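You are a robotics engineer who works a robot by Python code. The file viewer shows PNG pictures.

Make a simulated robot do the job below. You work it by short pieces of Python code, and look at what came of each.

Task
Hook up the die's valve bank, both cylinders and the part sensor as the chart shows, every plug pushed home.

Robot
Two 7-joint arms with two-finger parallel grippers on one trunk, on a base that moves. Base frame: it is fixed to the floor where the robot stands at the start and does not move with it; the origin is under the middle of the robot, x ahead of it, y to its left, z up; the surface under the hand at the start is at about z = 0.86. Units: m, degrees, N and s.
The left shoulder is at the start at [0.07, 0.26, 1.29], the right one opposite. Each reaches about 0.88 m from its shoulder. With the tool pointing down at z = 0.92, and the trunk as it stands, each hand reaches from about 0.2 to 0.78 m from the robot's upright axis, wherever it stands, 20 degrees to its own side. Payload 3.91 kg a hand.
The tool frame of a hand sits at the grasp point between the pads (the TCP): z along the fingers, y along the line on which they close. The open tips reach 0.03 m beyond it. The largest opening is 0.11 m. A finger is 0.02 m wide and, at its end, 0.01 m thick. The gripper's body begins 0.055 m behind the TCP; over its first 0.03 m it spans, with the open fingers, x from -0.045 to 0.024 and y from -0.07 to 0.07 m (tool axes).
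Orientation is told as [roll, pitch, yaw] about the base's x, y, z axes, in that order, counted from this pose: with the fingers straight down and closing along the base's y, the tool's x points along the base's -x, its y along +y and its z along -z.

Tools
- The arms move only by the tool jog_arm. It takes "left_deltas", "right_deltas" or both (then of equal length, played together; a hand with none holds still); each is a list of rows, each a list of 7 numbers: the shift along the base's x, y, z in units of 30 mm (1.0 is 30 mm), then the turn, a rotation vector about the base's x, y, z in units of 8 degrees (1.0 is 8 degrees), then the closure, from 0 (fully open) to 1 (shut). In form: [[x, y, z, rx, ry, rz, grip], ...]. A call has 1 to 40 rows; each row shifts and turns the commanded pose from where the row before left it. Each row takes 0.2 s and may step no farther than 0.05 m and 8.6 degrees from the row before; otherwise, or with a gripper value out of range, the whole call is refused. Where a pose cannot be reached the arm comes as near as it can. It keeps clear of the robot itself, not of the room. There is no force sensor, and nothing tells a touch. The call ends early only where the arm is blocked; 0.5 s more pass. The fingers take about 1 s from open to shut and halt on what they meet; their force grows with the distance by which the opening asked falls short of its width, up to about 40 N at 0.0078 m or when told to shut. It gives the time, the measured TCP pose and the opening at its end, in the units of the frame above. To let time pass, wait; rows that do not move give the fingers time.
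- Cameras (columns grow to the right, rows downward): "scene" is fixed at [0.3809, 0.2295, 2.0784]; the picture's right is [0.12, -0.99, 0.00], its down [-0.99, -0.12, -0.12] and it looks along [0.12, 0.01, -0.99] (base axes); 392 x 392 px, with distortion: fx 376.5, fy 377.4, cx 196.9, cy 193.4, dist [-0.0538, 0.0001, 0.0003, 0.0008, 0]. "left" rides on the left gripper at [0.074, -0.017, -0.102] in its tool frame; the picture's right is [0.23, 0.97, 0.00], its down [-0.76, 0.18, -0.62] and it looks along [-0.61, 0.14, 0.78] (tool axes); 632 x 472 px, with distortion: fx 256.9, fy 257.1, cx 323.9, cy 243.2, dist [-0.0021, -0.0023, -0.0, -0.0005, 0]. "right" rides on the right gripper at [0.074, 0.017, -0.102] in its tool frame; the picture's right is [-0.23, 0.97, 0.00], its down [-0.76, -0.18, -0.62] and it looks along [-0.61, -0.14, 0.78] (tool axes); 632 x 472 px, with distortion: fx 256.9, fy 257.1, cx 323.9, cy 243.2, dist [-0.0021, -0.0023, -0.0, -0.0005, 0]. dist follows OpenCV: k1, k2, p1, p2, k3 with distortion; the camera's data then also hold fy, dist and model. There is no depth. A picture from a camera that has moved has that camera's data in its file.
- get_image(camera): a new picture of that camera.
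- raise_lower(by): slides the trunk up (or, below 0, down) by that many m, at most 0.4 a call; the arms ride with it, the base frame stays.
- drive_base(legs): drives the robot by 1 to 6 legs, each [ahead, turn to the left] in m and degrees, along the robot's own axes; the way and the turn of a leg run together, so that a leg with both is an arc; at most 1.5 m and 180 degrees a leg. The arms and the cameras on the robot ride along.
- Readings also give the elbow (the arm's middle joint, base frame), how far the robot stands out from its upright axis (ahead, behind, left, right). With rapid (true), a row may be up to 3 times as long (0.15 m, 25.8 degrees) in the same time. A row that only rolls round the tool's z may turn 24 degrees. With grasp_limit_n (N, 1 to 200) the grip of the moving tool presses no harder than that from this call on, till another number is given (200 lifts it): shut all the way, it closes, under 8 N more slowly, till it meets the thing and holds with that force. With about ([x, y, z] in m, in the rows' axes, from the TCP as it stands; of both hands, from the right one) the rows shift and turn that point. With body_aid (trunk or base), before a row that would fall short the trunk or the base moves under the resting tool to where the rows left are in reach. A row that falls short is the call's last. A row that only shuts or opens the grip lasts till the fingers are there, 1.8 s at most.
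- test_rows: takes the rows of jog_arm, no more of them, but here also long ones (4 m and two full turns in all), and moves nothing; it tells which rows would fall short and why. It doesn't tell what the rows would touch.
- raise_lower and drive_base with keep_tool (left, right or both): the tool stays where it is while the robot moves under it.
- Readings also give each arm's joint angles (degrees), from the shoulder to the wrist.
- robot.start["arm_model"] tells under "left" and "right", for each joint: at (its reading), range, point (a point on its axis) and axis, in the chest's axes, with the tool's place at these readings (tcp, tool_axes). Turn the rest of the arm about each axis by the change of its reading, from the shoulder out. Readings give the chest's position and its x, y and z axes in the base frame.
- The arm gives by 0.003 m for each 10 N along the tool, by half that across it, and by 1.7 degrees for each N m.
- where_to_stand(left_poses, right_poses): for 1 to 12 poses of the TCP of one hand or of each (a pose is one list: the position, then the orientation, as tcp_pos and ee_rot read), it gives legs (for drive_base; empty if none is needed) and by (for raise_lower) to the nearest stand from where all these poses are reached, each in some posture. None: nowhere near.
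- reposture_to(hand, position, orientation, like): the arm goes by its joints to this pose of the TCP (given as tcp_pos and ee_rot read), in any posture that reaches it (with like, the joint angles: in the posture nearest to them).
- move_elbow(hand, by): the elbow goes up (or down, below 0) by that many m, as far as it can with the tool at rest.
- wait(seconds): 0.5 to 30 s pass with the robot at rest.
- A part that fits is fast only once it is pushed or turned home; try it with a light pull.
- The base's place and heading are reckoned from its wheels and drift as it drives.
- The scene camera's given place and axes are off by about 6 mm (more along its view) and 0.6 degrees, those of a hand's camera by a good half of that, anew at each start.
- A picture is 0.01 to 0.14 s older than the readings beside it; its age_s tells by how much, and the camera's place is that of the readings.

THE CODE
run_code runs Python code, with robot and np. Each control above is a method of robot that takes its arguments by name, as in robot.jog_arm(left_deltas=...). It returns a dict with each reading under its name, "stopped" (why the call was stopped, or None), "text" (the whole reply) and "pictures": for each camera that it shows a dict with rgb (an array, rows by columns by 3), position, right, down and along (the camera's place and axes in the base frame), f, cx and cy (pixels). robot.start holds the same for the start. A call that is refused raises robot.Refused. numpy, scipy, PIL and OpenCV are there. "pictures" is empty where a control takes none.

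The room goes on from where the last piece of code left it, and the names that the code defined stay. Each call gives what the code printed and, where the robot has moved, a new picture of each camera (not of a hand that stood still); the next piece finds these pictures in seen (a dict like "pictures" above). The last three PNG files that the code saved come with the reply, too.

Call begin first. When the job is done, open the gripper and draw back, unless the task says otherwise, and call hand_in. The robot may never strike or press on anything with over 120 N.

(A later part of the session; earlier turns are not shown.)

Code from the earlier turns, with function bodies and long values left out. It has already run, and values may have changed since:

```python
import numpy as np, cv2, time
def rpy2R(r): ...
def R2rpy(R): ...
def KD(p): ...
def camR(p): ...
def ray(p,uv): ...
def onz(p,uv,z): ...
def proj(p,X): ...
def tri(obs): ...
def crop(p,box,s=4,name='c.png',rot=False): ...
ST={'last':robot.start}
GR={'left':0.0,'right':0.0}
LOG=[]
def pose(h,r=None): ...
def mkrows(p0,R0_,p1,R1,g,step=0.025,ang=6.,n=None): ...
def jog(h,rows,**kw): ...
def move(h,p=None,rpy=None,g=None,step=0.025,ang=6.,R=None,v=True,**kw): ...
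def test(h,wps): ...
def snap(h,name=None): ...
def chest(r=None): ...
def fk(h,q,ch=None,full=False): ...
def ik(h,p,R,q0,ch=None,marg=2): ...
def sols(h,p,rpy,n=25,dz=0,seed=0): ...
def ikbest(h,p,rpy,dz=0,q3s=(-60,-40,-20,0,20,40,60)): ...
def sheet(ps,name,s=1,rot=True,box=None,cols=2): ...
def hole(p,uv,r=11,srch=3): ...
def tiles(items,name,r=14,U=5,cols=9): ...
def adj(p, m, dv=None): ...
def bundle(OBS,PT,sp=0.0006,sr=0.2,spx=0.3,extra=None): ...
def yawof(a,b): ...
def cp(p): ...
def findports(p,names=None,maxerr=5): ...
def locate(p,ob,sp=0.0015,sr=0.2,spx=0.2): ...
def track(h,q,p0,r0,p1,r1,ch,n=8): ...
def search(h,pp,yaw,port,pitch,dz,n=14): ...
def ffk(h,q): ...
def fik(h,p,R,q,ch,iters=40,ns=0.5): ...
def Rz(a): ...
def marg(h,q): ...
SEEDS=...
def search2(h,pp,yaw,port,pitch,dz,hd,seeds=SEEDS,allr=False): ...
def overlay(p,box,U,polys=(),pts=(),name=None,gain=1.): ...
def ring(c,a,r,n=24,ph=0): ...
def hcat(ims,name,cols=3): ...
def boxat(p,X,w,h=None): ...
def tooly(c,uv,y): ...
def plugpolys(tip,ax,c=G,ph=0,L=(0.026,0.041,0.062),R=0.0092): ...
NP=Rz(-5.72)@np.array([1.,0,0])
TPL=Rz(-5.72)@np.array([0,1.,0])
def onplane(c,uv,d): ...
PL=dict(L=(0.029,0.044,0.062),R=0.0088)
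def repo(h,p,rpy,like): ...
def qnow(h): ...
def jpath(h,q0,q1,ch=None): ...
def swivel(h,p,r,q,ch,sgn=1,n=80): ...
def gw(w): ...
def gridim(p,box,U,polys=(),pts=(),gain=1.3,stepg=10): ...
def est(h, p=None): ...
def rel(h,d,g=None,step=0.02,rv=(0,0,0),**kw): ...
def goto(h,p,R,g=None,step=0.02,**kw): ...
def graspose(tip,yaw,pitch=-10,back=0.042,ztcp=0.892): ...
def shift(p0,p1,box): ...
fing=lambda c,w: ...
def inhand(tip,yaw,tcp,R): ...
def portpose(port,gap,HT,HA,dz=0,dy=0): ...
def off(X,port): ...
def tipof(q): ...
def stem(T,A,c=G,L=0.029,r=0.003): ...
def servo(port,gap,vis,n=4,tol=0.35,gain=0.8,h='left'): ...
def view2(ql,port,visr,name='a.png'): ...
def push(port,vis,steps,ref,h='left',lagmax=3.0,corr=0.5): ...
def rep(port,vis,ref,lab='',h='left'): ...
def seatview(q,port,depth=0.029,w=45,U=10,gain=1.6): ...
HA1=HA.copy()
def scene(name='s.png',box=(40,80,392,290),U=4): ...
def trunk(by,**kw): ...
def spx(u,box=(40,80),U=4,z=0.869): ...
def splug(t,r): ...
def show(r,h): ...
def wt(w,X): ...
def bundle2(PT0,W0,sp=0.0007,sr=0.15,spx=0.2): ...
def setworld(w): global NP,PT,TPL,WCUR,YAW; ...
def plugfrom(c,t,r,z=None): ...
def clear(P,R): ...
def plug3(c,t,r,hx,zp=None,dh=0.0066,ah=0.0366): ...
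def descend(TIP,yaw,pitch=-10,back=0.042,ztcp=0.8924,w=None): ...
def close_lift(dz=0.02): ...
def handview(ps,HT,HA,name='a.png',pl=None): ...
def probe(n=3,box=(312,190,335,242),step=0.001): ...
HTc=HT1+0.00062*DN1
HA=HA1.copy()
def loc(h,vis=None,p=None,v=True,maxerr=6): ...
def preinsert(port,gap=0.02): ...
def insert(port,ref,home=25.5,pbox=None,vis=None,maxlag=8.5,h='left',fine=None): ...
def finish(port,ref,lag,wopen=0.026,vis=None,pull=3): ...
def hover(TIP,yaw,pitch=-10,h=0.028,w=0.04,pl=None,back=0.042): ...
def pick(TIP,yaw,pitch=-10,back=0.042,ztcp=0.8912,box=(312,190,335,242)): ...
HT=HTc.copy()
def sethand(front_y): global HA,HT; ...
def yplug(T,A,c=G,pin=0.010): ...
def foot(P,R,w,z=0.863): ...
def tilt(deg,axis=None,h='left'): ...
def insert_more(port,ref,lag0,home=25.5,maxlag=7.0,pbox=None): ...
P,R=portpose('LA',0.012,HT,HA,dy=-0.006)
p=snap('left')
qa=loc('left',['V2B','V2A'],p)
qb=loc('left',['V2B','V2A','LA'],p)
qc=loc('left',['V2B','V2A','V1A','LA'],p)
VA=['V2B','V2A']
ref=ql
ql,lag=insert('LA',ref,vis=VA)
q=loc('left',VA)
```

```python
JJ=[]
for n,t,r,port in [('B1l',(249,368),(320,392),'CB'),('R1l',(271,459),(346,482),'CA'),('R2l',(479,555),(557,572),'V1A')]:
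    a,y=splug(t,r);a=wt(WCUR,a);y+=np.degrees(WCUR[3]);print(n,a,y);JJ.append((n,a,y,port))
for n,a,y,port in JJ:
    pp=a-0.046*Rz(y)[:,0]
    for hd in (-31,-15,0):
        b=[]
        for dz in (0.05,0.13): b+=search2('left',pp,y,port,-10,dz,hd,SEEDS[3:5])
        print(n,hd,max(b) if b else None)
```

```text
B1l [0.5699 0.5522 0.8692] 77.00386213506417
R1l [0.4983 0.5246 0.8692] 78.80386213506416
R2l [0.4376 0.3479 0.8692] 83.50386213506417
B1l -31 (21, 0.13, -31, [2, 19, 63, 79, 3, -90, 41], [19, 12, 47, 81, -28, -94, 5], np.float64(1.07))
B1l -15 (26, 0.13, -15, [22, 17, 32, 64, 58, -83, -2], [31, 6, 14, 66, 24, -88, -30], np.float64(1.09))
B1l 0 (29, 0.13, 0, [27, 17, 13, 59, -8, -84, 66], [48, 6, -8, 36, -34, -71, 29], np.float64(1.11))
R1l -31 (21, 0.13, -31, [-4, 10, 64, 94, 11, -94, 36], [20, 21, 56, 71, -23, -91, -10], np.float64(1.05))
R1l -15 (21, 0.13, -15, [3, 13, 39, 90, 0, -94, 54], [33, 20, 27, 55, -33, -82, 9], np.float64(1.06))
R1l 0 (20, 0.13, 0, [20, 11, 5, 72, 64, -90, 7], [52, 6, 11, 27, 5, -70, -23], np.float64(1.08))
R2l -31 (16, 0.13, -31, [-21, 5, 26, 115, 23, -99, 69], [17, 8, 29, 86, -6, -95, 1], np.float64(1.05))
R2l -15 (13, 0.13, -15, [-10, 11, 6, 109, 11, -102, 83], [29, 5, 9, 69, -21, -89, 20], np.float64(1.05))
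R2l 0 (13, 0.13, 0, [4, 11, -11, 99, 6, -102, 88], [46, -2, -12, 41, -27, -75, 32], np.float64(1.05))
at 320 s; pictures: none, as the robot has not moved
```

```python
ch=chest();print(ch[0])
for p,r_ in [((0.66,0.1,1.1),(0,-50,-20)),((0.64,0.2,1.1),(0,-50,-15))]:
    q,ok,el=fik('left',np.array(p),rpy2R(r_),[85,53,-105,110,-30,-47,120],ch,ns=0);print(ok);print(swivel('left',p,r_,q,ch)[::6].round(2))
test('left',[((0.56,-0.1,1.1),(0,-25,-45)),((0.64,0.2,1.1),(0,-50,-15))])
```

```text
[-0.0007  0.0001  1.4161]
True
[[  73.55   72.7  -104.62  123.57  -19.69  -56.72  116.8     0.49    0.42    1.37]
 [  55.25   73.17  -81.62  123.5   -25.03  -57.05  114.19    0.48    0.43    1.34]
 [  37.25   71.41  -58.57  123.41  -30.75  -57.48  111.41    0.46    0.43    1.31]
 [  20.99   66.43  -35.46  123.24  -38.41  -58.2   107.7     0.44    0.43    1.27]
 [   9.78   56.17  -13.4   122.92  -50.12  -59.61  102.14    0.41    0.42    1.21]
 [   6.59   41.22    5.41  122.35  -65.82  -62.06   95.06    0.38    0.37    1.14]
 [   9.71   25.43   21.77  121.5   -83.48  -65.46   88.27    0.36    0.29    1.09]]
True
[[  68.39   87.47 -107.87  127.38   -3.    -52.09  103.43    0.42    0.49    1.39]
 [  47.66   87.59  -86.21  127.38   -4.11  -52.1   103.21    0.42    0.49    1.39]
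 [  26.95   87.35  -64.54  127.38   -5.28  -52.1   102.97    0.42    0.49    1.38]
 [   6.48   86.55  -42.69  127.37   -6.95  -52.12  102.64    0.41    0.49    1.38]
 [ -12.81   83.95  -20.28  127.36  -10.7   -52.16  101.88    0.4     0.5     1.36]
 [ -22.69   73.54    0.65  127.28  -23.9   -52.44   99.23    0.37    0.5     1.31]
 [ -18.54   57.49   14.23  127.03  -44.32  -53.31   95.31    0.33    0.48    1.22]
 [ -10.63   42.03   25.99  126.61  -65.38  -54.75   91.69    0.31    0.42    1.14]]
every row is in reach
at 320 s; pictures: scene
```

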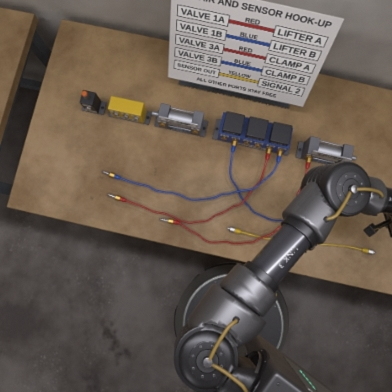

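```python
move('left',(0.56,-0.1,1.1),(0,-25,-45))
move('left',(0.66,0.1,1.1),(0,-50,-20))
r=robot.move_elbow(hand='left',by=1.15-ST['last']['left_elbow'][2]);ST['last']=r;show(r,'left');print(r['left_elbow'])
ch=chest()
for p,r_ in [((0.63,0.33,1.03),(0,-25,20)),((0.60,0.45,1.0),(0,-20,50))]:
    q,ok,el=fik('left',np.array(p),rpy2R(r_),[5,15,50,100,0,-95,0],ch);print(q.round(),ok,el,jpath('left',qnow('left'),q))
```

```text
left t=322.0 pos [ 0.5569 -0.0992  1.1005] rot [-0.2, -25.0, -45.0] w 0.0406 q [87.6, 36.4, -103.4, 116.3, -65.5, -30.6, 151.4] 
left t=324.2 pos [0.6637 0.1011 1.1002] rot [0.2, -50.0, -19.8] w 0.0406 q [70.9, 72.5, -102.7, 122.7, -18.4, -56.9, 115.3] 
left t=326.9 pos [0.6626 0.101  1.0993] rot [0.2, -50.0, -19.9] w 0.0406 q [5.7, 44.7, 1.3, 121.9, -58.9, -61.5, 93.8] 
[0.3806, 0.3845, 1.158]
[  6.   9.  47. 113.   1. -99.   2.] True [0.2916 0.2265 1.0543] {'dev': np.float64(0.115), 'sink': np.float64(0.0), 'lo': array([0.63, 0.1 , 1.03]), 'hi': array([0.73, 0.33, 1.15])}
[ -0.  19.  51. 102.  12. -99.  19.] True [0.2862 0.2999 1.0688] {'dev': np.float64(0.131), 'sink': np.float64(0.0), 'lo': array([0.6, 0.1, 1. ]), 'hi': array([0.74, 0.45, 1.14])}
at 327 s; pictures: scene, left
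```

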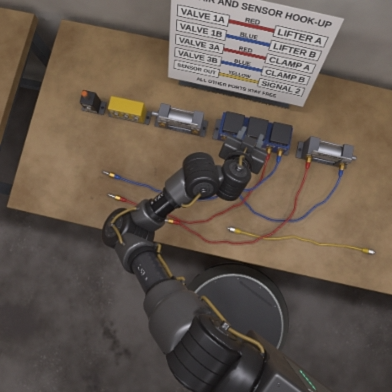

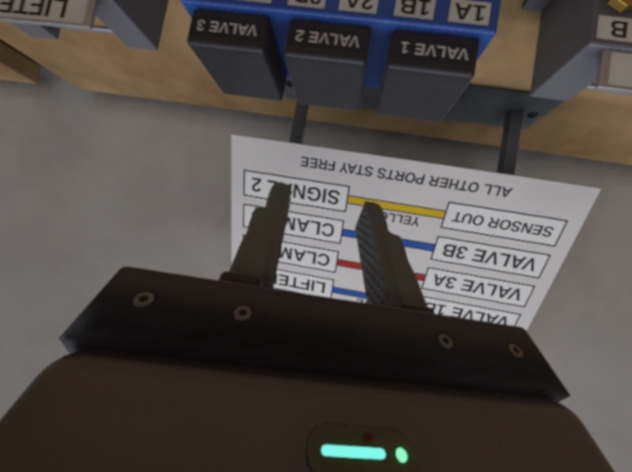

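```python
q,ok,el=fik('left',np.array((0.63,0.33,1.045)),rpy2R((0,-25,20)),[5,15,50,100,0,-95,0],ch)
repo('left',(0.63,0.33,1.045),(0,-25,20),q)
n,a,y,port=JJ[0];P,R=graspose(a,y);P2,R2=portpose('CB',-0.035,HT,HA)
test('left',[(P+[0,0,0.06],R2rpy(R)),(P,R2rpy(R)),(P+[0,0,0.07],R2rpy(R)),(P2-0.08*NP+[0,0,0.02],R2rpy(R2)),(P2,R2rpy(R2))])
move('left',P+[0,-0.005,0.05],R=R);hv=snap('left')
gridim(cp(hv),(260,120,400,260),6,plugpolys(a,Rz(y)[:,0],**PL)).save('a.png')
```

```text
left t=329.6 pos [0.6293 0.3305 1.0446] rot [-0.1, -25.2, 19.8] w 0.0406 q [7.4, 9.8, 48.1, 114.6, 0.1, -101.7, 2.4] 
[0.3, 0.2263, 1.0572]
left hand would fall short: row 9, 10 (row 9: the arm would meet the robot's body; short by 0.008 m and 3.0 degrees; another posture of the arm reaches the last pose; with body_aid the robot looks for a place from which the rows are in reach)
left t=332.7 pos [0.56   0.502  0.9404] rot [0.2, -9.9, 77.2] w 0.0406 q [0.6, 20.8, 58.5, 86.8, 16.5, -99.0, 32.7]
at 333 s; pictures: scene, left, a.png
```

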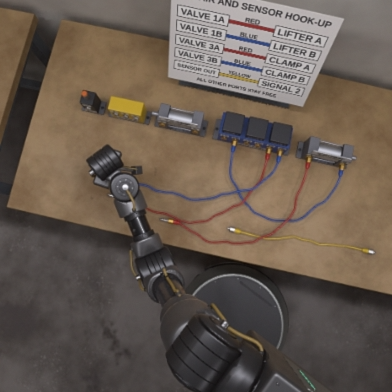

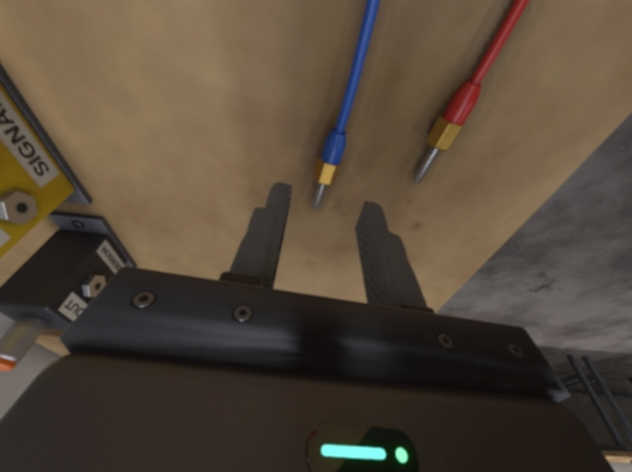

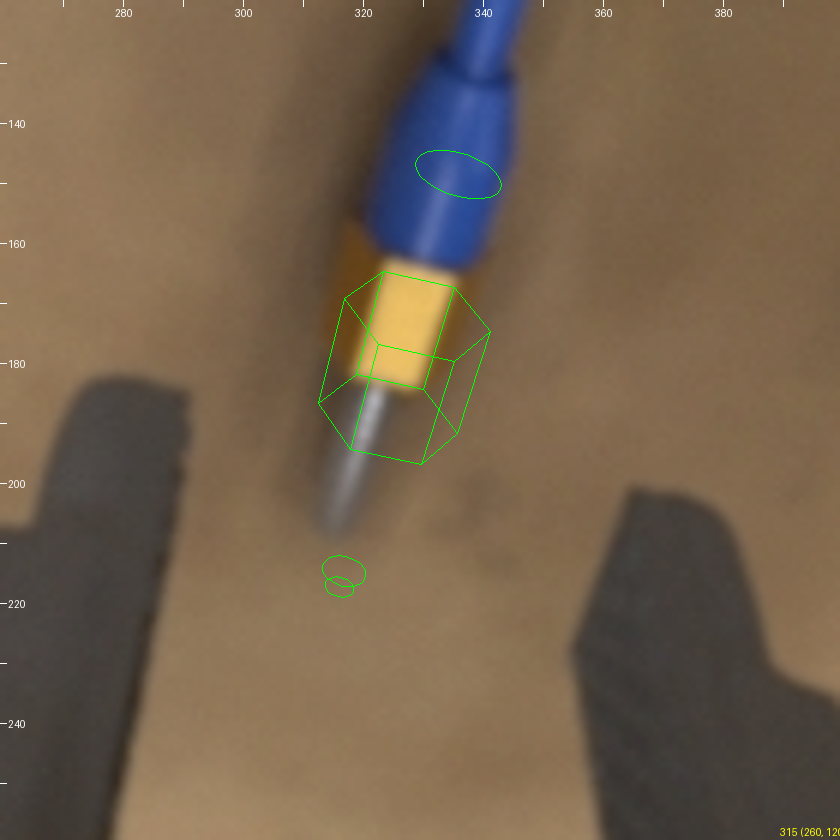

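```python
ZP=0.8685
TIP,yaw=plug3(cp(hv),(315,206.5),(339,130.5),(326.5,173.5))
print(ST['last']['left_elbow'])
r=robot.move_elbow(hand='left',by=0.04);ST['last']=r;show(r,'left');print(r['left_elbow'])
P,R=graspose(TIP,yaw)
def testjob(P,R,port,via=()):
    P2,R2=portpose(port,-0.035,HT,HA)
    return test('left',[(P,R2rpy(R)),(P+[0,0,0.06],R2rpy(R))]+list(via)+[(P2-0.08*NP+[0,0,0.02],R2rpy(R2)),(P2-0.06*NP,R2rpy(R2)),(P2,R2rpy(R2))])
testjob(P,R,'CB')
```

```text
tip [0.5706 0.5413 0.8685] yaw 75.2 len 0.0631
tip via hex [0.571  0.5421 0.8685]
[0.2961, 0.3142, 1.0749]
left t=334.3 pos [0.5608 0.5021 0.9422] rot [0.1, -9.9, 77.1] w 0.0406 q [0.8, 29.4, 40.1, 76.6, 77.1, -102.8, -11.3] 
[0.3242, 0.3458, 1.0985]
left hand would fall short: row 7 (row 7: the arm would meet the robot's body; short by 0.048 m and 16.0 degrees; another posture of the arm reaches the last pose; with body_aid the robot looks for a place from which the rows are in reach)
at 334 s; pictures: scene
```

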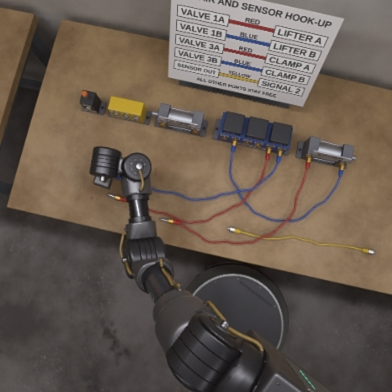

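```python
ch=chest();pp=P+[0,0,0.07];rp=R2rpy(R)
q,ok,el=fik('left',pp,R,[0,20,58,87,16,-99,33],ch,ns=0)
sw_=swivel('left',pp,rp,q,ch,sgn=1,n=30);print(sw_[::3].round(2))
```

```text
[[   0.48   20.32   60.05   91.26   11.5  -102.46   34.35    0.29    0.31    1.07]
 [   2.03   19.39   64.31   91.45   -0.64 -102.35   41.85    0.3     0.3     1.07]
 [   3.78   18.86   68.51   91.21  -12.79 -102.48   49.35    0.3     0.3     1.07]
 [   5.7    18.75   72.64   90.53  -24.91 -102.86   56.88    0.31    0.29    1.07]
 [   7.78   19.04   76.65   89.4   -36.97 -103.51   64.45    0.32    0.29    1.08]
 [  10.     19.72   80.55   87.8   -48.93 -104.52   72.05    0.33    0.29    1.08]
 [  12.39   20.73   84.36   85.73  -60.75 -105.99   79.63    0.35    0.29    1.09]
 [  15.05   22.01   88.21   83.15  -72.38 -108.15   87.02    0.36    0.29    1.09]
 [  18.08   23.45   92.28   80.16  -83.5  -111.29   93.75    0.38    0.29    1.1 ]]
at 334 s; pictures: none, as the robot has not moved
```

```python
repo('left',pp,rp,[0.5,20.3,60,91.3,11.5,-102.5,34.3])
repo('left',pp,rp,[7.8,19,76.6,89.4,-37,-103.5,64.5])
testjob(P,R,'CB')
n,a,y,port=JJ[1];Pb,Rb=graspose(a,y);testjob(Pb,Rb,'CA')
```

```text
left t=336.4 pos [0.5594 0.4992 0.9612] rot [0.2, -10.1, 75.3] w 0.0406 q [-0.1, 20.9, 58.2, 90.9, 15.9, -102.5, 32.0] 
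[0.2926, 0.3145, 1.0766]
left t=337.8 pos [0.5587 0.4981 0.9628] rot [-0.1, -9.7, 75.4] w 0.0406 q [6.7, 19.1, 74.2, 89.8, -29.2, -103.3, 59.5] 
[0.314, 0.2873, 1.0753]
left hand would fall short: row 7 (row 7: the arm would meet the robot's body; short by 0.041 m and 13.0 degrees; another posture of the arm reaches the last pose; with body_aid the robot looks for a place from which the rows are in reach)
every row is in reach
at 338 s; pictures: scene, left
```

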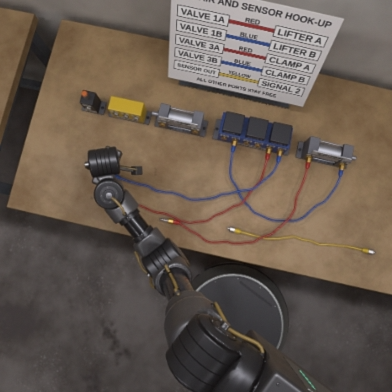

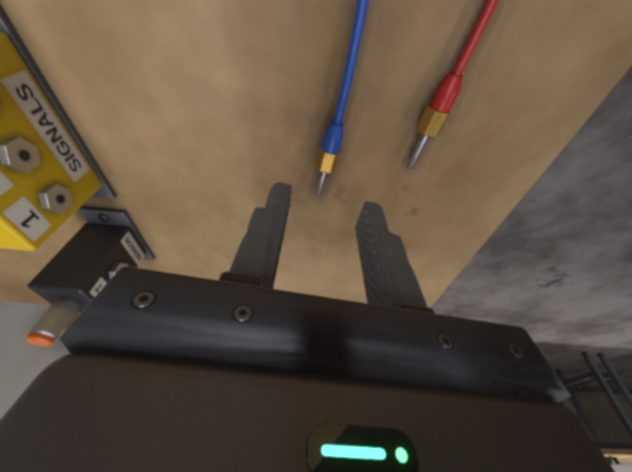

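```python
P2,R2=portpose('CB',-0.035,HT,HA);print(P2)
test('left',[(P,R2rpy(R)),(P+[0,0,0.05],R2rpy(R)),((0.62,0.42,0.945),(0,-10,45)),((0.645,0.32,0.94),(0,-10,5)),(P2-0.055*NP,R2rpy(R2)),(P2,R2rpy(R2))])
test('left',[(P,R2rpy(R)),(P+[0,0,0.05],R2rpy(R)),((0.58,0.48,0.945),(0,-10,20)),((0.645,0.38,0.94),(0,-10,-7)),(P2-0.055*NP,R2rpy(R2)),(P2,R2rpy(R2))])
n,a,y,port=JJ[2];Pb,Rb=graspose(a,y);P3,R3=portpose('V1A',-0.035,HT,HA)
test('left',[(Pb+[0,0,0.05],R2rpy(Rb)),(Pb,R2rpy(Rb)),(Pb+[0,0,0.07],R2rpy(Rb)),((0.6,0.22,0.96),(0,-10,30)),(P3-0.055*NP,R2rpy(R2)),(P3,R2rpy(R2))])
```

```text
[0.711  0.2541 0.9341]
every row is in reach
every row is in reach
every row is in reach
at 338 s; pictures: scene
```

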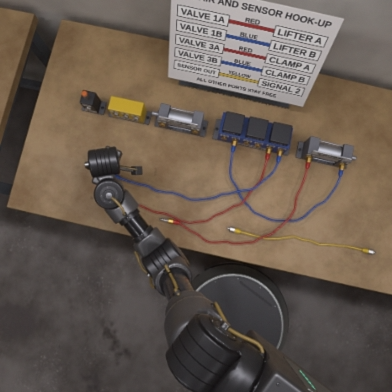

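```python
c=hover(TIP,yaw,back=0.0435)
```

```text
clear (np.float64(0.121), array([0.629, 0.492, 0.95 ]))
left t=338.8 pos [0.5565 0.4981 0.9201] rot [0.3, -10.3, 75.3] w 0.0406 q [2.8, 18.6, 70.4, 84.7, -27.2, -95.7, 62.4]
at 339 s; pictures: scene, left, a.png
```

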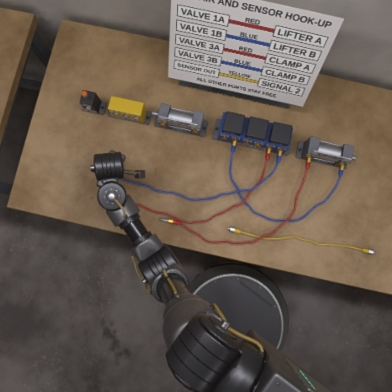

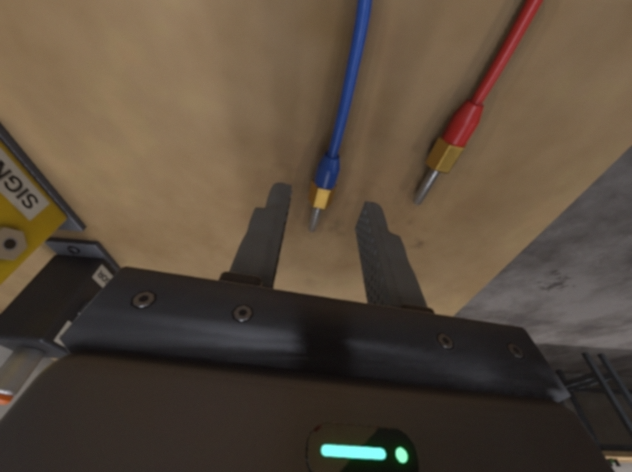

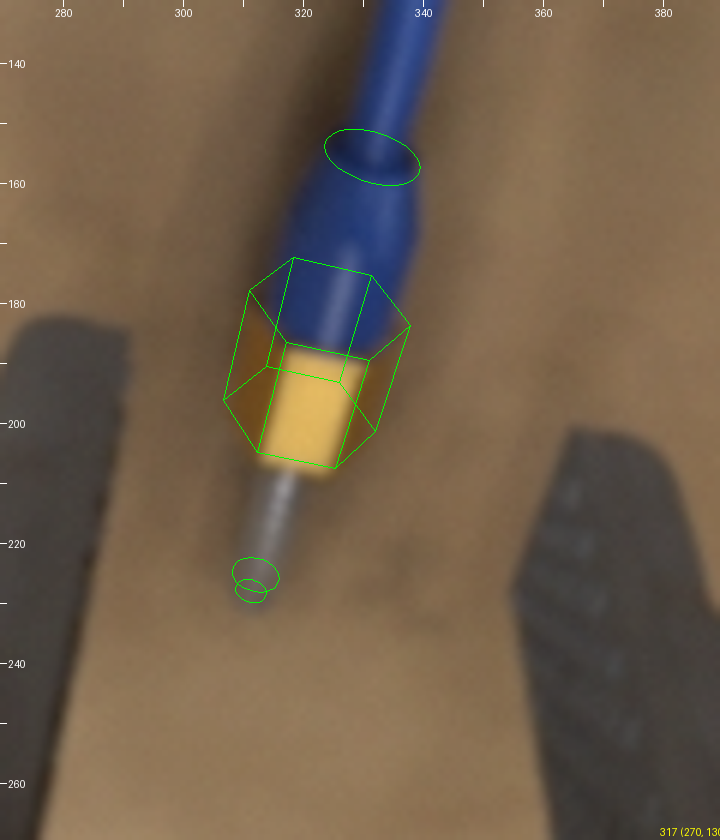

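```python
TIP,yaw=plug3(c,(312,229),(332,155),(321.3,198))
pd=pick(TIP,yaw,back=0.0435,ztcp=0.8915)
pa,pb,pc=close_lift()
handview([pa,pb,pc],HTc,HA1)
```

```text
tip [0.5706 0.5432 0.8685] yaw 75.7 len 0.0634
tip via hex [0.5709 0.5435 0.8685]
left t=339.8 pos [0.5593 0.4971 0.8989] rot [-0.5, -9.9, 75.4] w 0.0406 q [1.7, 18.9, 69.1, 80.8, -26.2, -91.2, 62.9] 
left t=341.2 pos [0.5582 0.4978 0.8911] rot [-0.5, -9.8, 75.5] w 0.0406 q [1.2, 19.2, 68.3, 79.3, -25.6, -89.5, 63.3] 
at [0.5583 0.4974 0.8915] target [0.5579 0.4979 0.8915]
down [0.5583 0.4974 0.8915] (array([0.05, 0.06]), 0.999)
down [0.5584 0.4974 0.8915] (array([0.17, 0.13]), 0.998)
left t=344.4 pos [0.5598 0.4986 0.8919] rot [-0.1, -9.8, 75.4] w 0.0152 q [1.1, 19.5, 68.0, 78.9, -25.5, -89.6, 63.3] 
left t=345.4 pos [0.5598 0.498  0.9099] rot [-0.1, -9.8, 75.4] w 0.0152 q [2.4, 19.1, 69.7, 82.1, -26.1, -93.3, 62.1] 
vs first grasp (array([0.26, 0.51]), 0.976) lift slip (array([0.06, 0.15]), 0.988)
at 345 s; pictures: scene, left, a.png
```

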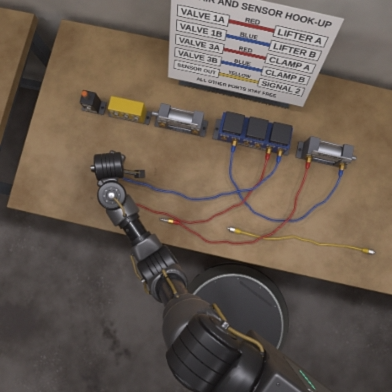

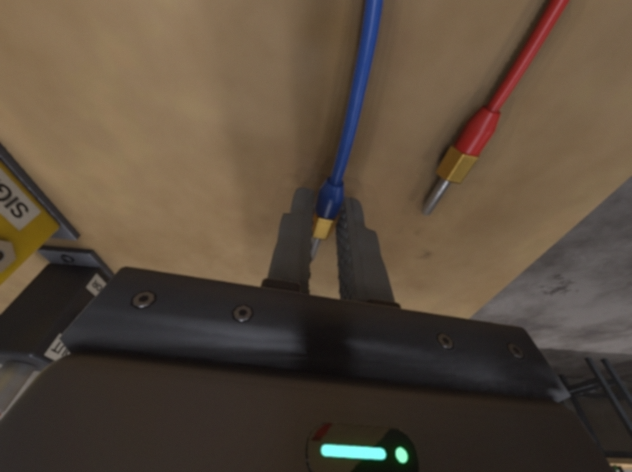

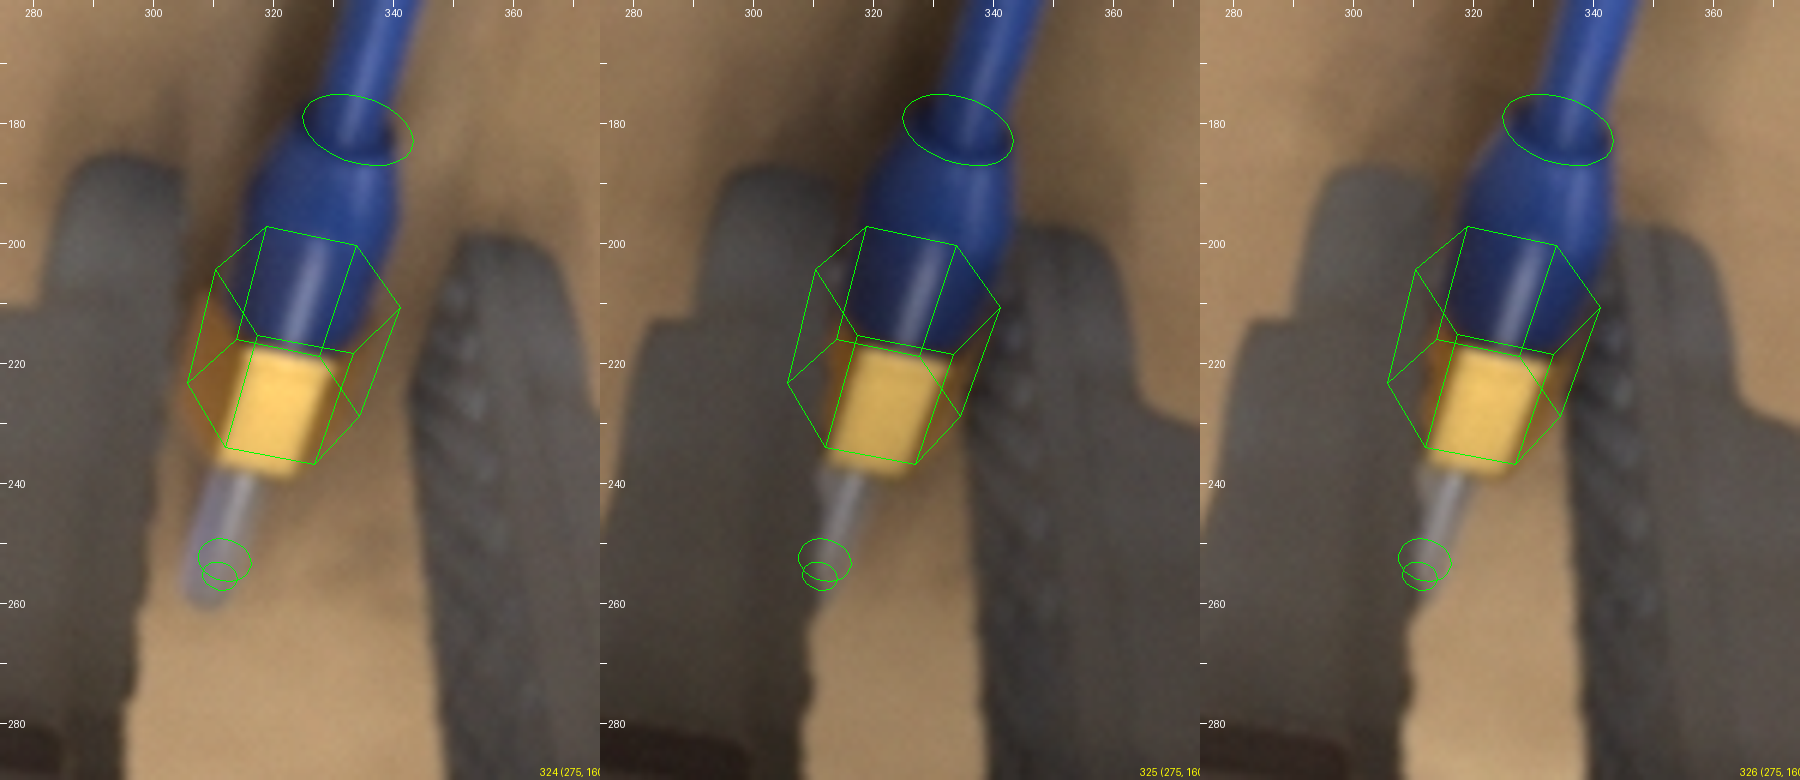

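```python
sethand(238.0)
move('left',(0.565,0.49,0.955),(0,-10,70))
move('left',(0.62,0.42,0.955),(0,-10,45))
move('left',(0.645,0.32,0.945),(0,-10,5))
ql=preinsert('CB',gap=0.018);view2(ql,'CB',None);ref=ql
```

```text
left t=346.2 pos [0.5639 0.4925 0.9527] rot [0.1, -10.3, 70.1] w 0.0152 q [6.8, 18.6, 74.6, 88.9, -34.1, -101.3, 58.9] 
left t=347.8 pos [0.6214 0.4196 0.9552] rot [-0.2, -9.7, 45.4] w 0.0152 q [13.2, 17.1, 68.3, 87.3, -40.6, -100.7, 46.4] 
left t=349.9 pos [0.6441 0.3188 0.9475] rot [0.3, -10.0, 4.7] w 0.0152 q [20.0, 10.1, 68.3, 88.1, -57.6, -101.3, 23.3] 
left t=351.2 pos [0.6554 0.2615 0.9319] rot [-0.2, -10.5, -6.9] w 0.0152 q [19.9, 8.0, 61.9, 86.1, -59.7, -98.4, 20.8] 
left loc ['CA', 'S1', 'S2', 'S3', 'V1A', 'V2A'] dv mm [ 2.  -0.8  1.1] deg [-0.1  -0.02 -0.06] maxres 0.21
tip [-9.47 -1.68  0.84] yaw -7.59 pitch 0.18 6
tip [-6.29 -0.22  1.13] yaw -7.59 pitch 0.21 6
tip [-4.59  0.03 -0.2 ] yaw -7.58 pitch 0.16 6
['CA', 'S1', 'S2', 'S3', 'V1A', 'V2A'] 0.30836070428711176
at 354 s; pictures: scene, left, a.png
```

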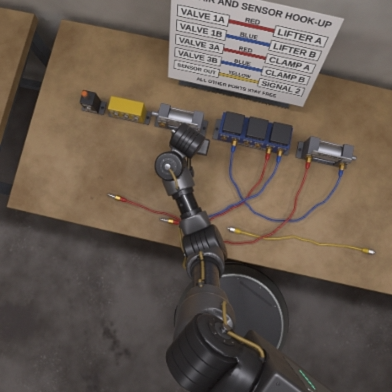

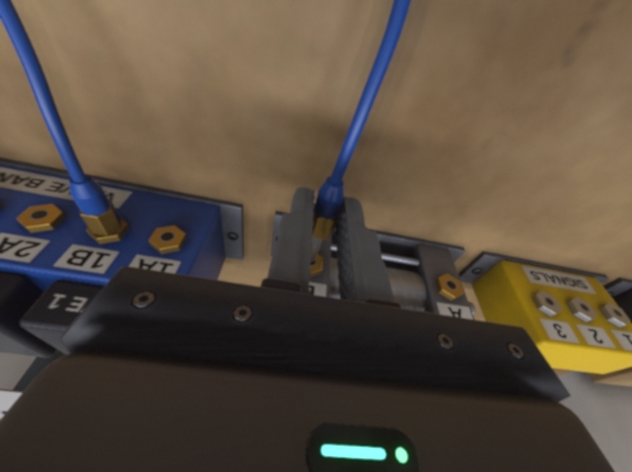

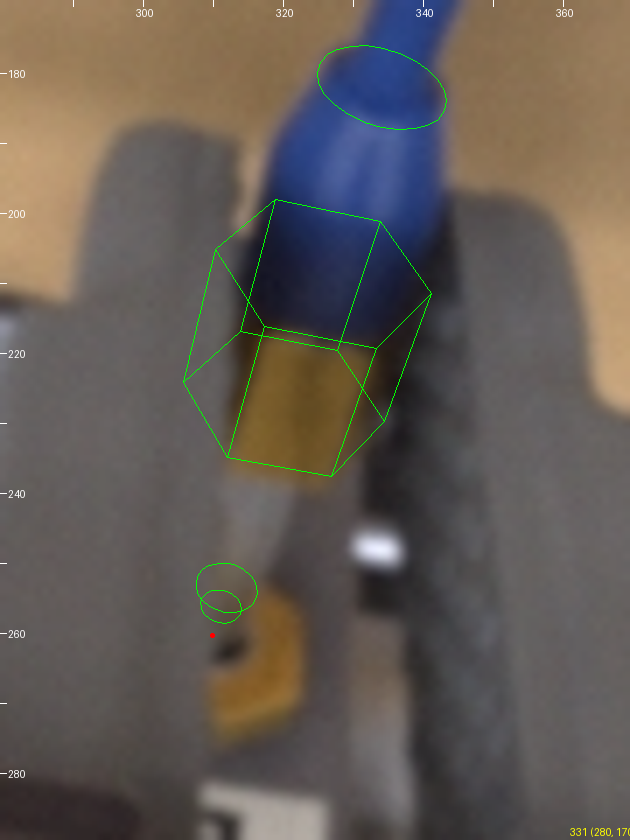

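```python
ql,lag=insert('CB',ref);view2(ql,'CB',None)
```

```text
cmd 2.5 tip [-1.16  0.11 -0.42] lag -0.9 yaw -7.60 pitch 0.26 slip (array([-0.02,  0.06]), 0.995) 6 0.29 
cmd 5.0 tip [ 1.06  0.29 -0.08] lag -0.7 yaw -7.62 pitch 0.17 slip (array([-0.08,  0.06]), 0.992) 5 0.28 
cmd 7.5 tip [3.57 0.15 0.07] lag -0.7 yaw -7.59 pitch 0.04 slip (array([-0.07, -0.12]), 0.986) 5 0.27 
cmd 10.0 tip [ 6.61  0.12 -0.21] lag -1.2 yaw -7.51 pitch 0.07 slip (array([-0.06, -0.5 ]), 0.957) 5 0.27 
cmd 12.5 tip [ 8.72  0.1  -0.25] lag -0.8 yaw -7.42 pitch -0.09 slip (array([-0.12, -0.27]), 0.945) 5 0.26 
cmd 15.0 tip [11.46  0.14 -0.2 ] lag -1.1 yaw -7.39 pitch -0.21 slip (array([-0.1 ,  0.15]), 0.973) 5 0.26 
cmd 17.5 tip [13.78  0.07 -0.2 ] lag -0.9 yaw -7.36 pitch -0.09 slip (array([-0.16,  0.22]), 0.971) 5 0.23 
cmd 20.0 tip [14.93  0.1  -0.17] lag 0.5 yaw -7.35 pitch -0.20 slip (array([-0.22,  0.14]), 0.969) 5 0.26 
cmd 22.5 tip [16.14  0.15 -0.19] lag 1.8 yaw -7.46 pitch -0.30 slip (array([-0.24,  0.13]), 0.967) 5 0.34 
cmd 25.0 tip [16.98  0.14 -0.22] lag 3.4 yaw -7.37 pitch -0.61 slip (array([-0.24,  0.1 ]), 0.965) 5 0.27 
cmd 27.5 tip [20.68  0.1  -0.25] lag 2.2 yaw -7.36 pitch -0.50 slip (array([-0.25, -0.01]), 0.933) 4 0.27 
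cmd 30.0 tip [23.89 -0.02 -0.31] lag 1.5 yaw -7.39 pitch -0.43 slip (array([-0.24, -0.14]), 0.895) 4 0.27 
cmd 31.5 tip [25.5  -0.1  -0.34] lag 1.4 yaw -7.29 pitch -0.45 slip (array([-0.29, -0.16]), 0.867) 3 0.07 
cmd 33.0 tip [27.04 -0.08 -0.35] lag 1.4 yaw -7.29 pitch -0.56 slip (array([-0.32, -0.31]), 0.825) 3 0.06 
cmd 34.5 tip [27.04 -0.07 -0.38] lag 2.9 yaw -7.27 pitch -0.63 slip (array([-0.32, -0.28]), 0.824) 3 0.06 
cmd 36.0 tip [27.08 -0.09 -0.39] lag 4.3 yaw -7.26 pitch -0.67 slip (array([-0.32, -0.23]), 0.821) 3 0.06 
cmd 37.5 tip [27.06 -0.05 -0.38] lag 5.9 yaw -7.23 pitch -0.72 slip (array([-0.33, -0.28]), 0.82) 3 0.03 
cmd 39.0 tip [27.09 -0.08 -0.4 ] lag 7.3 yaw -7.23 pitch -0.76 slip (array([-0.32, -0.28]), 0.822) 3 0.05 
cmd 40.5 tip [27.11 -0.09 -0.61] lag 8.8 yaw -7.29 pitch -1.07 slip (array([-0.26, -0.32]), 0.823) 3 0.08
at 364 s; pictures: scene, right, left, a.png
```

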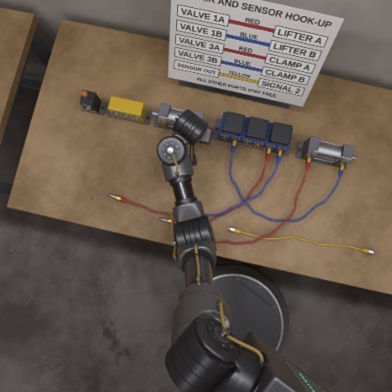

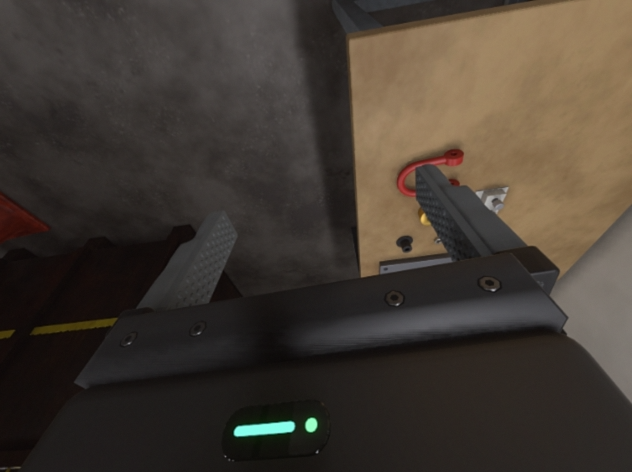

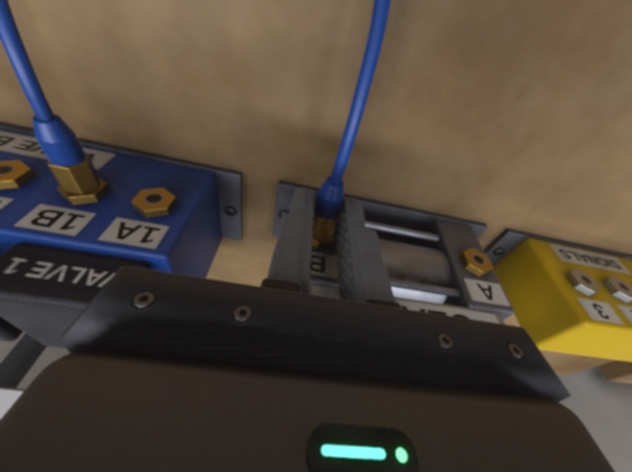

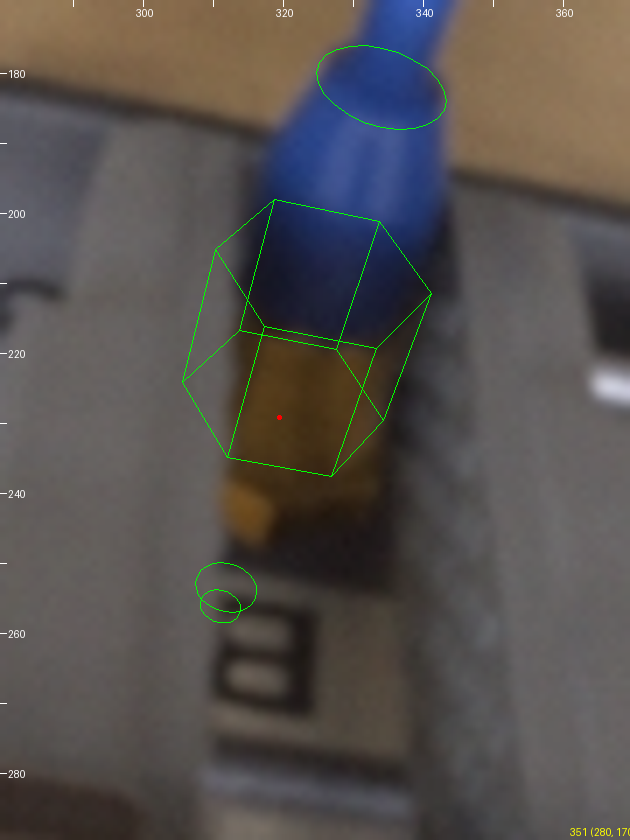

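```python
finish('CB',ref,lag+0.8)
q=loc('left');seatview(q,'CB',0.028,w=35).save('b.png')
move('left',(0.65,0.36,0.99),(0,-12,10),g=gw(0.04))
move('left',(0.56,0.46,0.97),(0,-10,50))
TIP,yaw=plug3(cp(LOG[317]),(420,201),(477,101),(445,158))
c=hover(TIP,yaw,back=0.0435)
P,R=graspose(TIP,yaw);testjob(P,R,'CA',[((0.60,0.44,0.95),(0,-10,35))])
sc=scene()
```

```text
-9.6 tip [27.1  -0.07 -0.43] yaw -7.28 pitch -0.24 slip (array([-0.32, -0.31]), 0.828) 3 0.0152 
-3.0 tip [27.03 -0.07 -0.43] yaw -7.29 pitch -0.01 slip (array([-0.27, -0.31]), 0.829) 3 0.0152 
3.0 tip [27.02 -0.08 -0.48] yaw -7.36 pitch -0.31 slip (array([-0.27, -0.39]), 0.83) 3 0.0152 
left t=367.1 pos [0.7016 0.2552 0.9336] rot [-0.1, -10.2, -7.4] w 0.0265 q [21.2, 15.5, 51.0, 75.4, -53.7, -92.6, 24.4] 
left t=370.9 pos [0.6826 0.2593 0.9858] rot [-0.1, -10.2, -7.4] w 0.0265 q [15.4, 19.0, 23.7, 89.7, 44.8, -105.7, -46.3] 
left loc ['CA', 'S1', 'S2', 'S3', 'V1A', 'V2A', 'V2B'] dv mm [ 0.1 -1.   0.1] deg [-0.05  0.   -0.01] maxres 0.26
left t=371.4 pos [0.683  0.2591 0.986 ] rot [-0.1, -10.2, -7.4] w 0.0405 q [15.5, 19.0, 23.7, 89.6, 44.8, -105.8, -46.2]  left hand out of reach, approached as far as the arm can: row 1 (row 1: the arm would meet the robot's body; short by 0.019 m and 4.0 degrees)
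left t=371.7 pos [0.683  0.259  0.9859] rot [-0.1, -10.2, -7.4] w 0.0405 q [15.5, 19.0, 23.7, 89.6, 44.8, -105.7, -46.2]  left hand out of reach, approached as far as the arm can: row 1 (row 1: the arm would meet the robot's body; short by 0.023 m and 6.0 degrees)
tip [0.496  0.5159 0.8685] yaw 79.0 len 0.0636
tip via hex [0.4995 0.5162 0.8685]
clear (np.float64(0.186), array([0.56, 0.47, 0.95]))
left t=372.0 pos [0.683  0.259  0.9859] rot [-0.1, -10.2, -7.4] w 0.0405 q [15.5, 19.0, 23.7, 89.6, 44.8, -105.7, -46.2]  left hand out of reach, approached as far as the arm can: row 1 (row 1: the arm would meet the robot's body; short by 0.022 m and 6.0 degrees)
left hand would fall short: row 1, 2, 3, 4, 5, 6, 7, 8, 9, 10 (row 1: the arm would meet the robot's body; short by 0.061 m and 18.0 degrees; another posture of the arm reaches the last pose; with body_aid the robot looks for a place from which the rows are in reach)
at 372 s; pictures: scene, right, left, b.png, a.png, s.png
```

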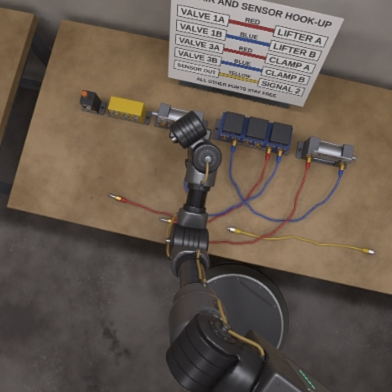

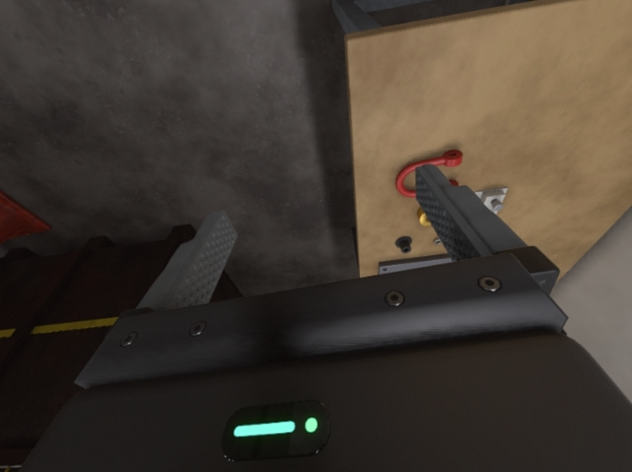

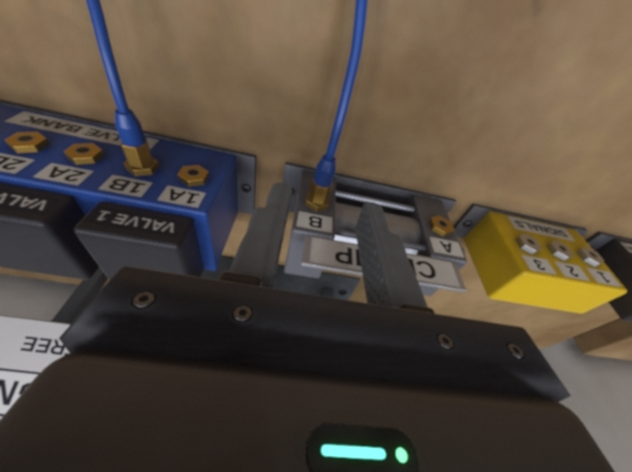

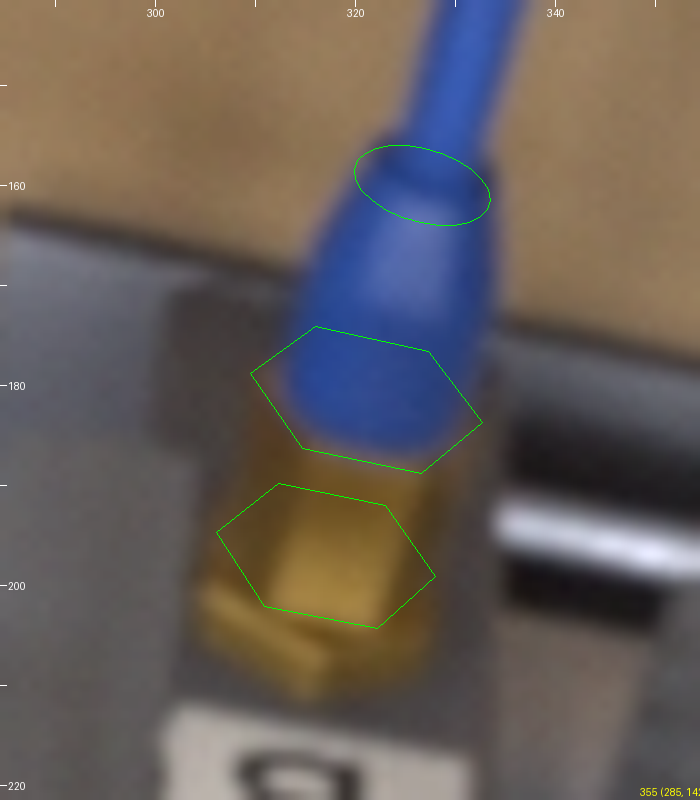

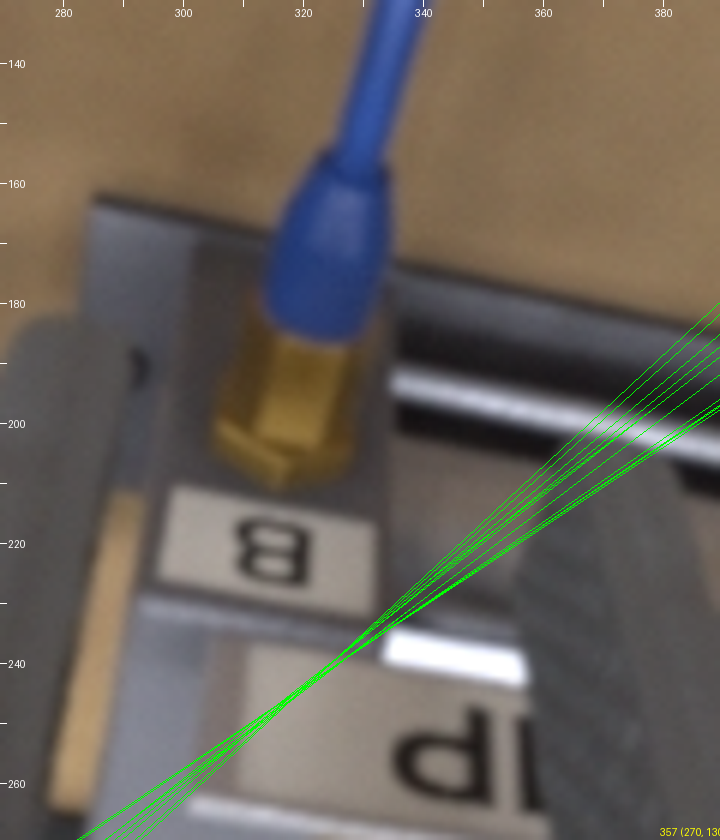

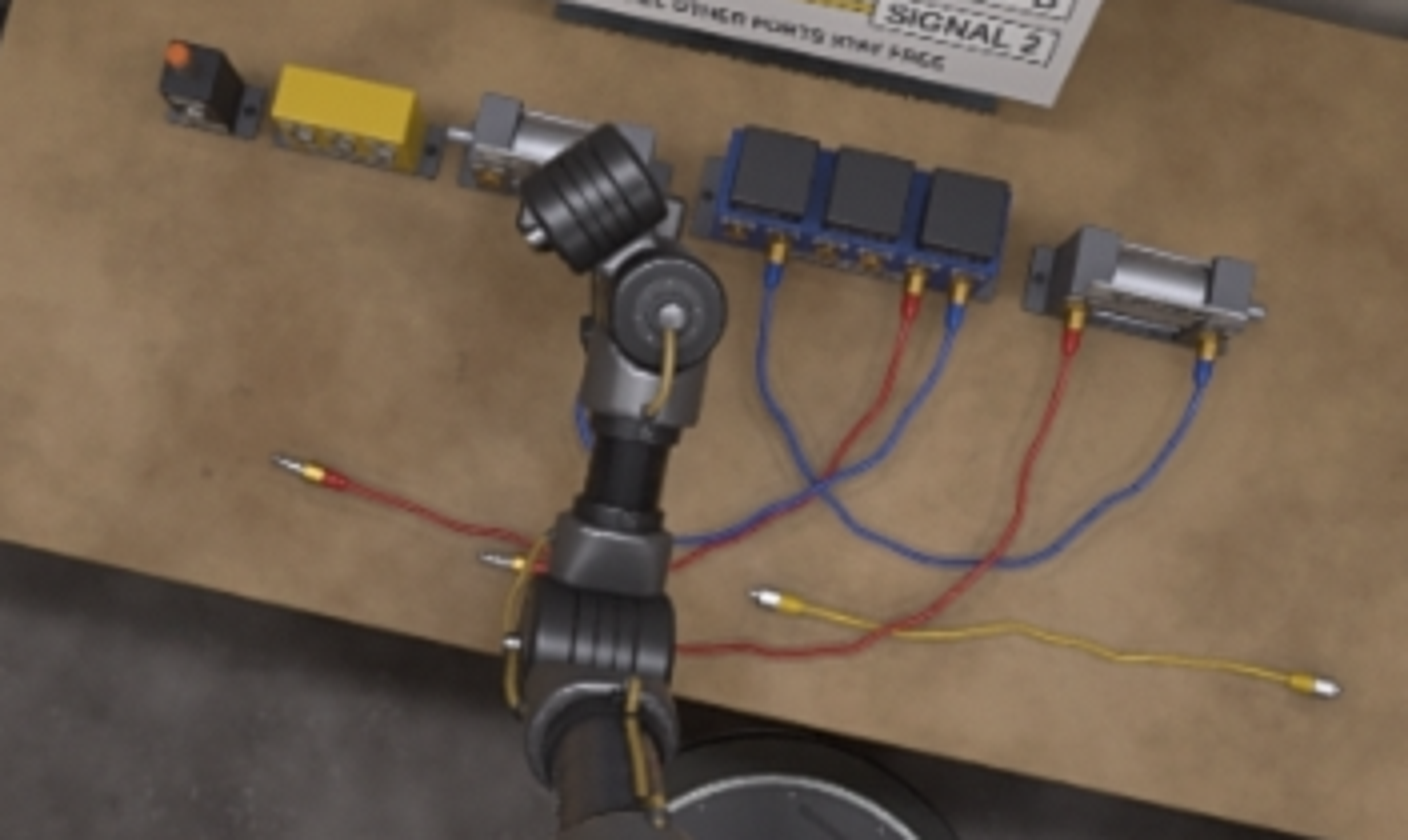

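```python
class Short(Exception): pass
def jog(h,rows,**kw):
    for i in range(0,len(rows),40):
        r=robot.jog_arm(**{h+'_deltas':[[float(x) for x in a] for a in rows[i:i+40]]},**kw); ST['last']=r
        GR[h]=rows[min(i+39,len(rows)-1)][6]
        if r['stopped'] or 'out of reach' in r['text']:
            show(r,h);raise Short(str(r['stopped']))
    return r
test('left',[((0.675,0.26,0.99),(0,-25,-7))])
test('left',[((0.675,0.26,0.99),(0,-25,-7)),((0.64,0.38,0.99),(0,-25,10)),((0.56,0.46,0.96),(0,-15,50)),(P+[0,0,0.03],R2rpy(R))])
ch=chest();q,ok,el=fik('left',np.array((0.65,0.36,1.0)),rpy2R((0,-25,10)),[10,12,60,95,-25,-92,20],ch);print(q.round(),ok,el,jpath('left',qnow('left'),q))
```

```text
every row is in reach
every row is in reach
[ 18.   7.  71. 102. -34. -94.   2.] True [0.3397 0.1835 1.0687] {'dev': np.float64(0.026), 'sink': np.float64(0.0), 'lo': array([0.65, 0.26, 0.99]), 'hi': array([0.69, 0.36, 1.01])}
at 372 s; pictures: scene
```

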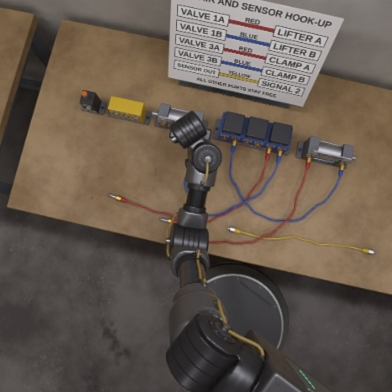

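```python
move('left',(0.672,0.26,0.99),(0,-25,-7))
move('left',(0.64,0.38,0.99),(0,-25,10))
move('left',(0.56,0.46,0.96),(0,-15,50))
c=hover(TIP,yaw,back=0.0435)
P,R=graspose(TIP,yaw);P2,R2=portpose('CA',-0.035,HT,HA)
test('left',[(P,R2rpy(R)),(P+[0,0,0.05],R2rpy(R)),((0.60,0.44,0.945),(0,-10,35)),(P2-0.058*NP,R2rpy(R2)),(P2,R2rpy(R2))])
```

```text
left t=373.2 pos [0.6722 0.261  0.9879] rot [0.1, -25.2, -7.1] w 0.0405 q [15.1, 6.4, 38.0, 100.7, 45.2, -92.8, -59.8] 
left t=374.7 pos [0.6407 0.3797 0.9879] rot [-0.3, -24.8, 9.9] w 0.0405 q [12.6, 11.1, 50.6, 99.8, 47.5, -92.6, -57.8] 
left t=376.6 pos [0.5597 0.462  0.9636] rot [0.2, -15.0, 50.3] w 0.0405 q [-4.9, 22.9, 40.1, 95.5, 62.9, -101.5, -18.9] 
clear (np.float64(0.186), array([0.56, 0.47, 0.95]))
left t=378.0 pos [0.4876 0.4676 0.9197] rot [0.1, -9.9, 78.9] w 0.0405 q [-11.5, 19.9, 40.3, 94.2, 69.4, -104.0, 3.2] 
every row is in reach
at 378 s; pictures: scene, left, a.png
```

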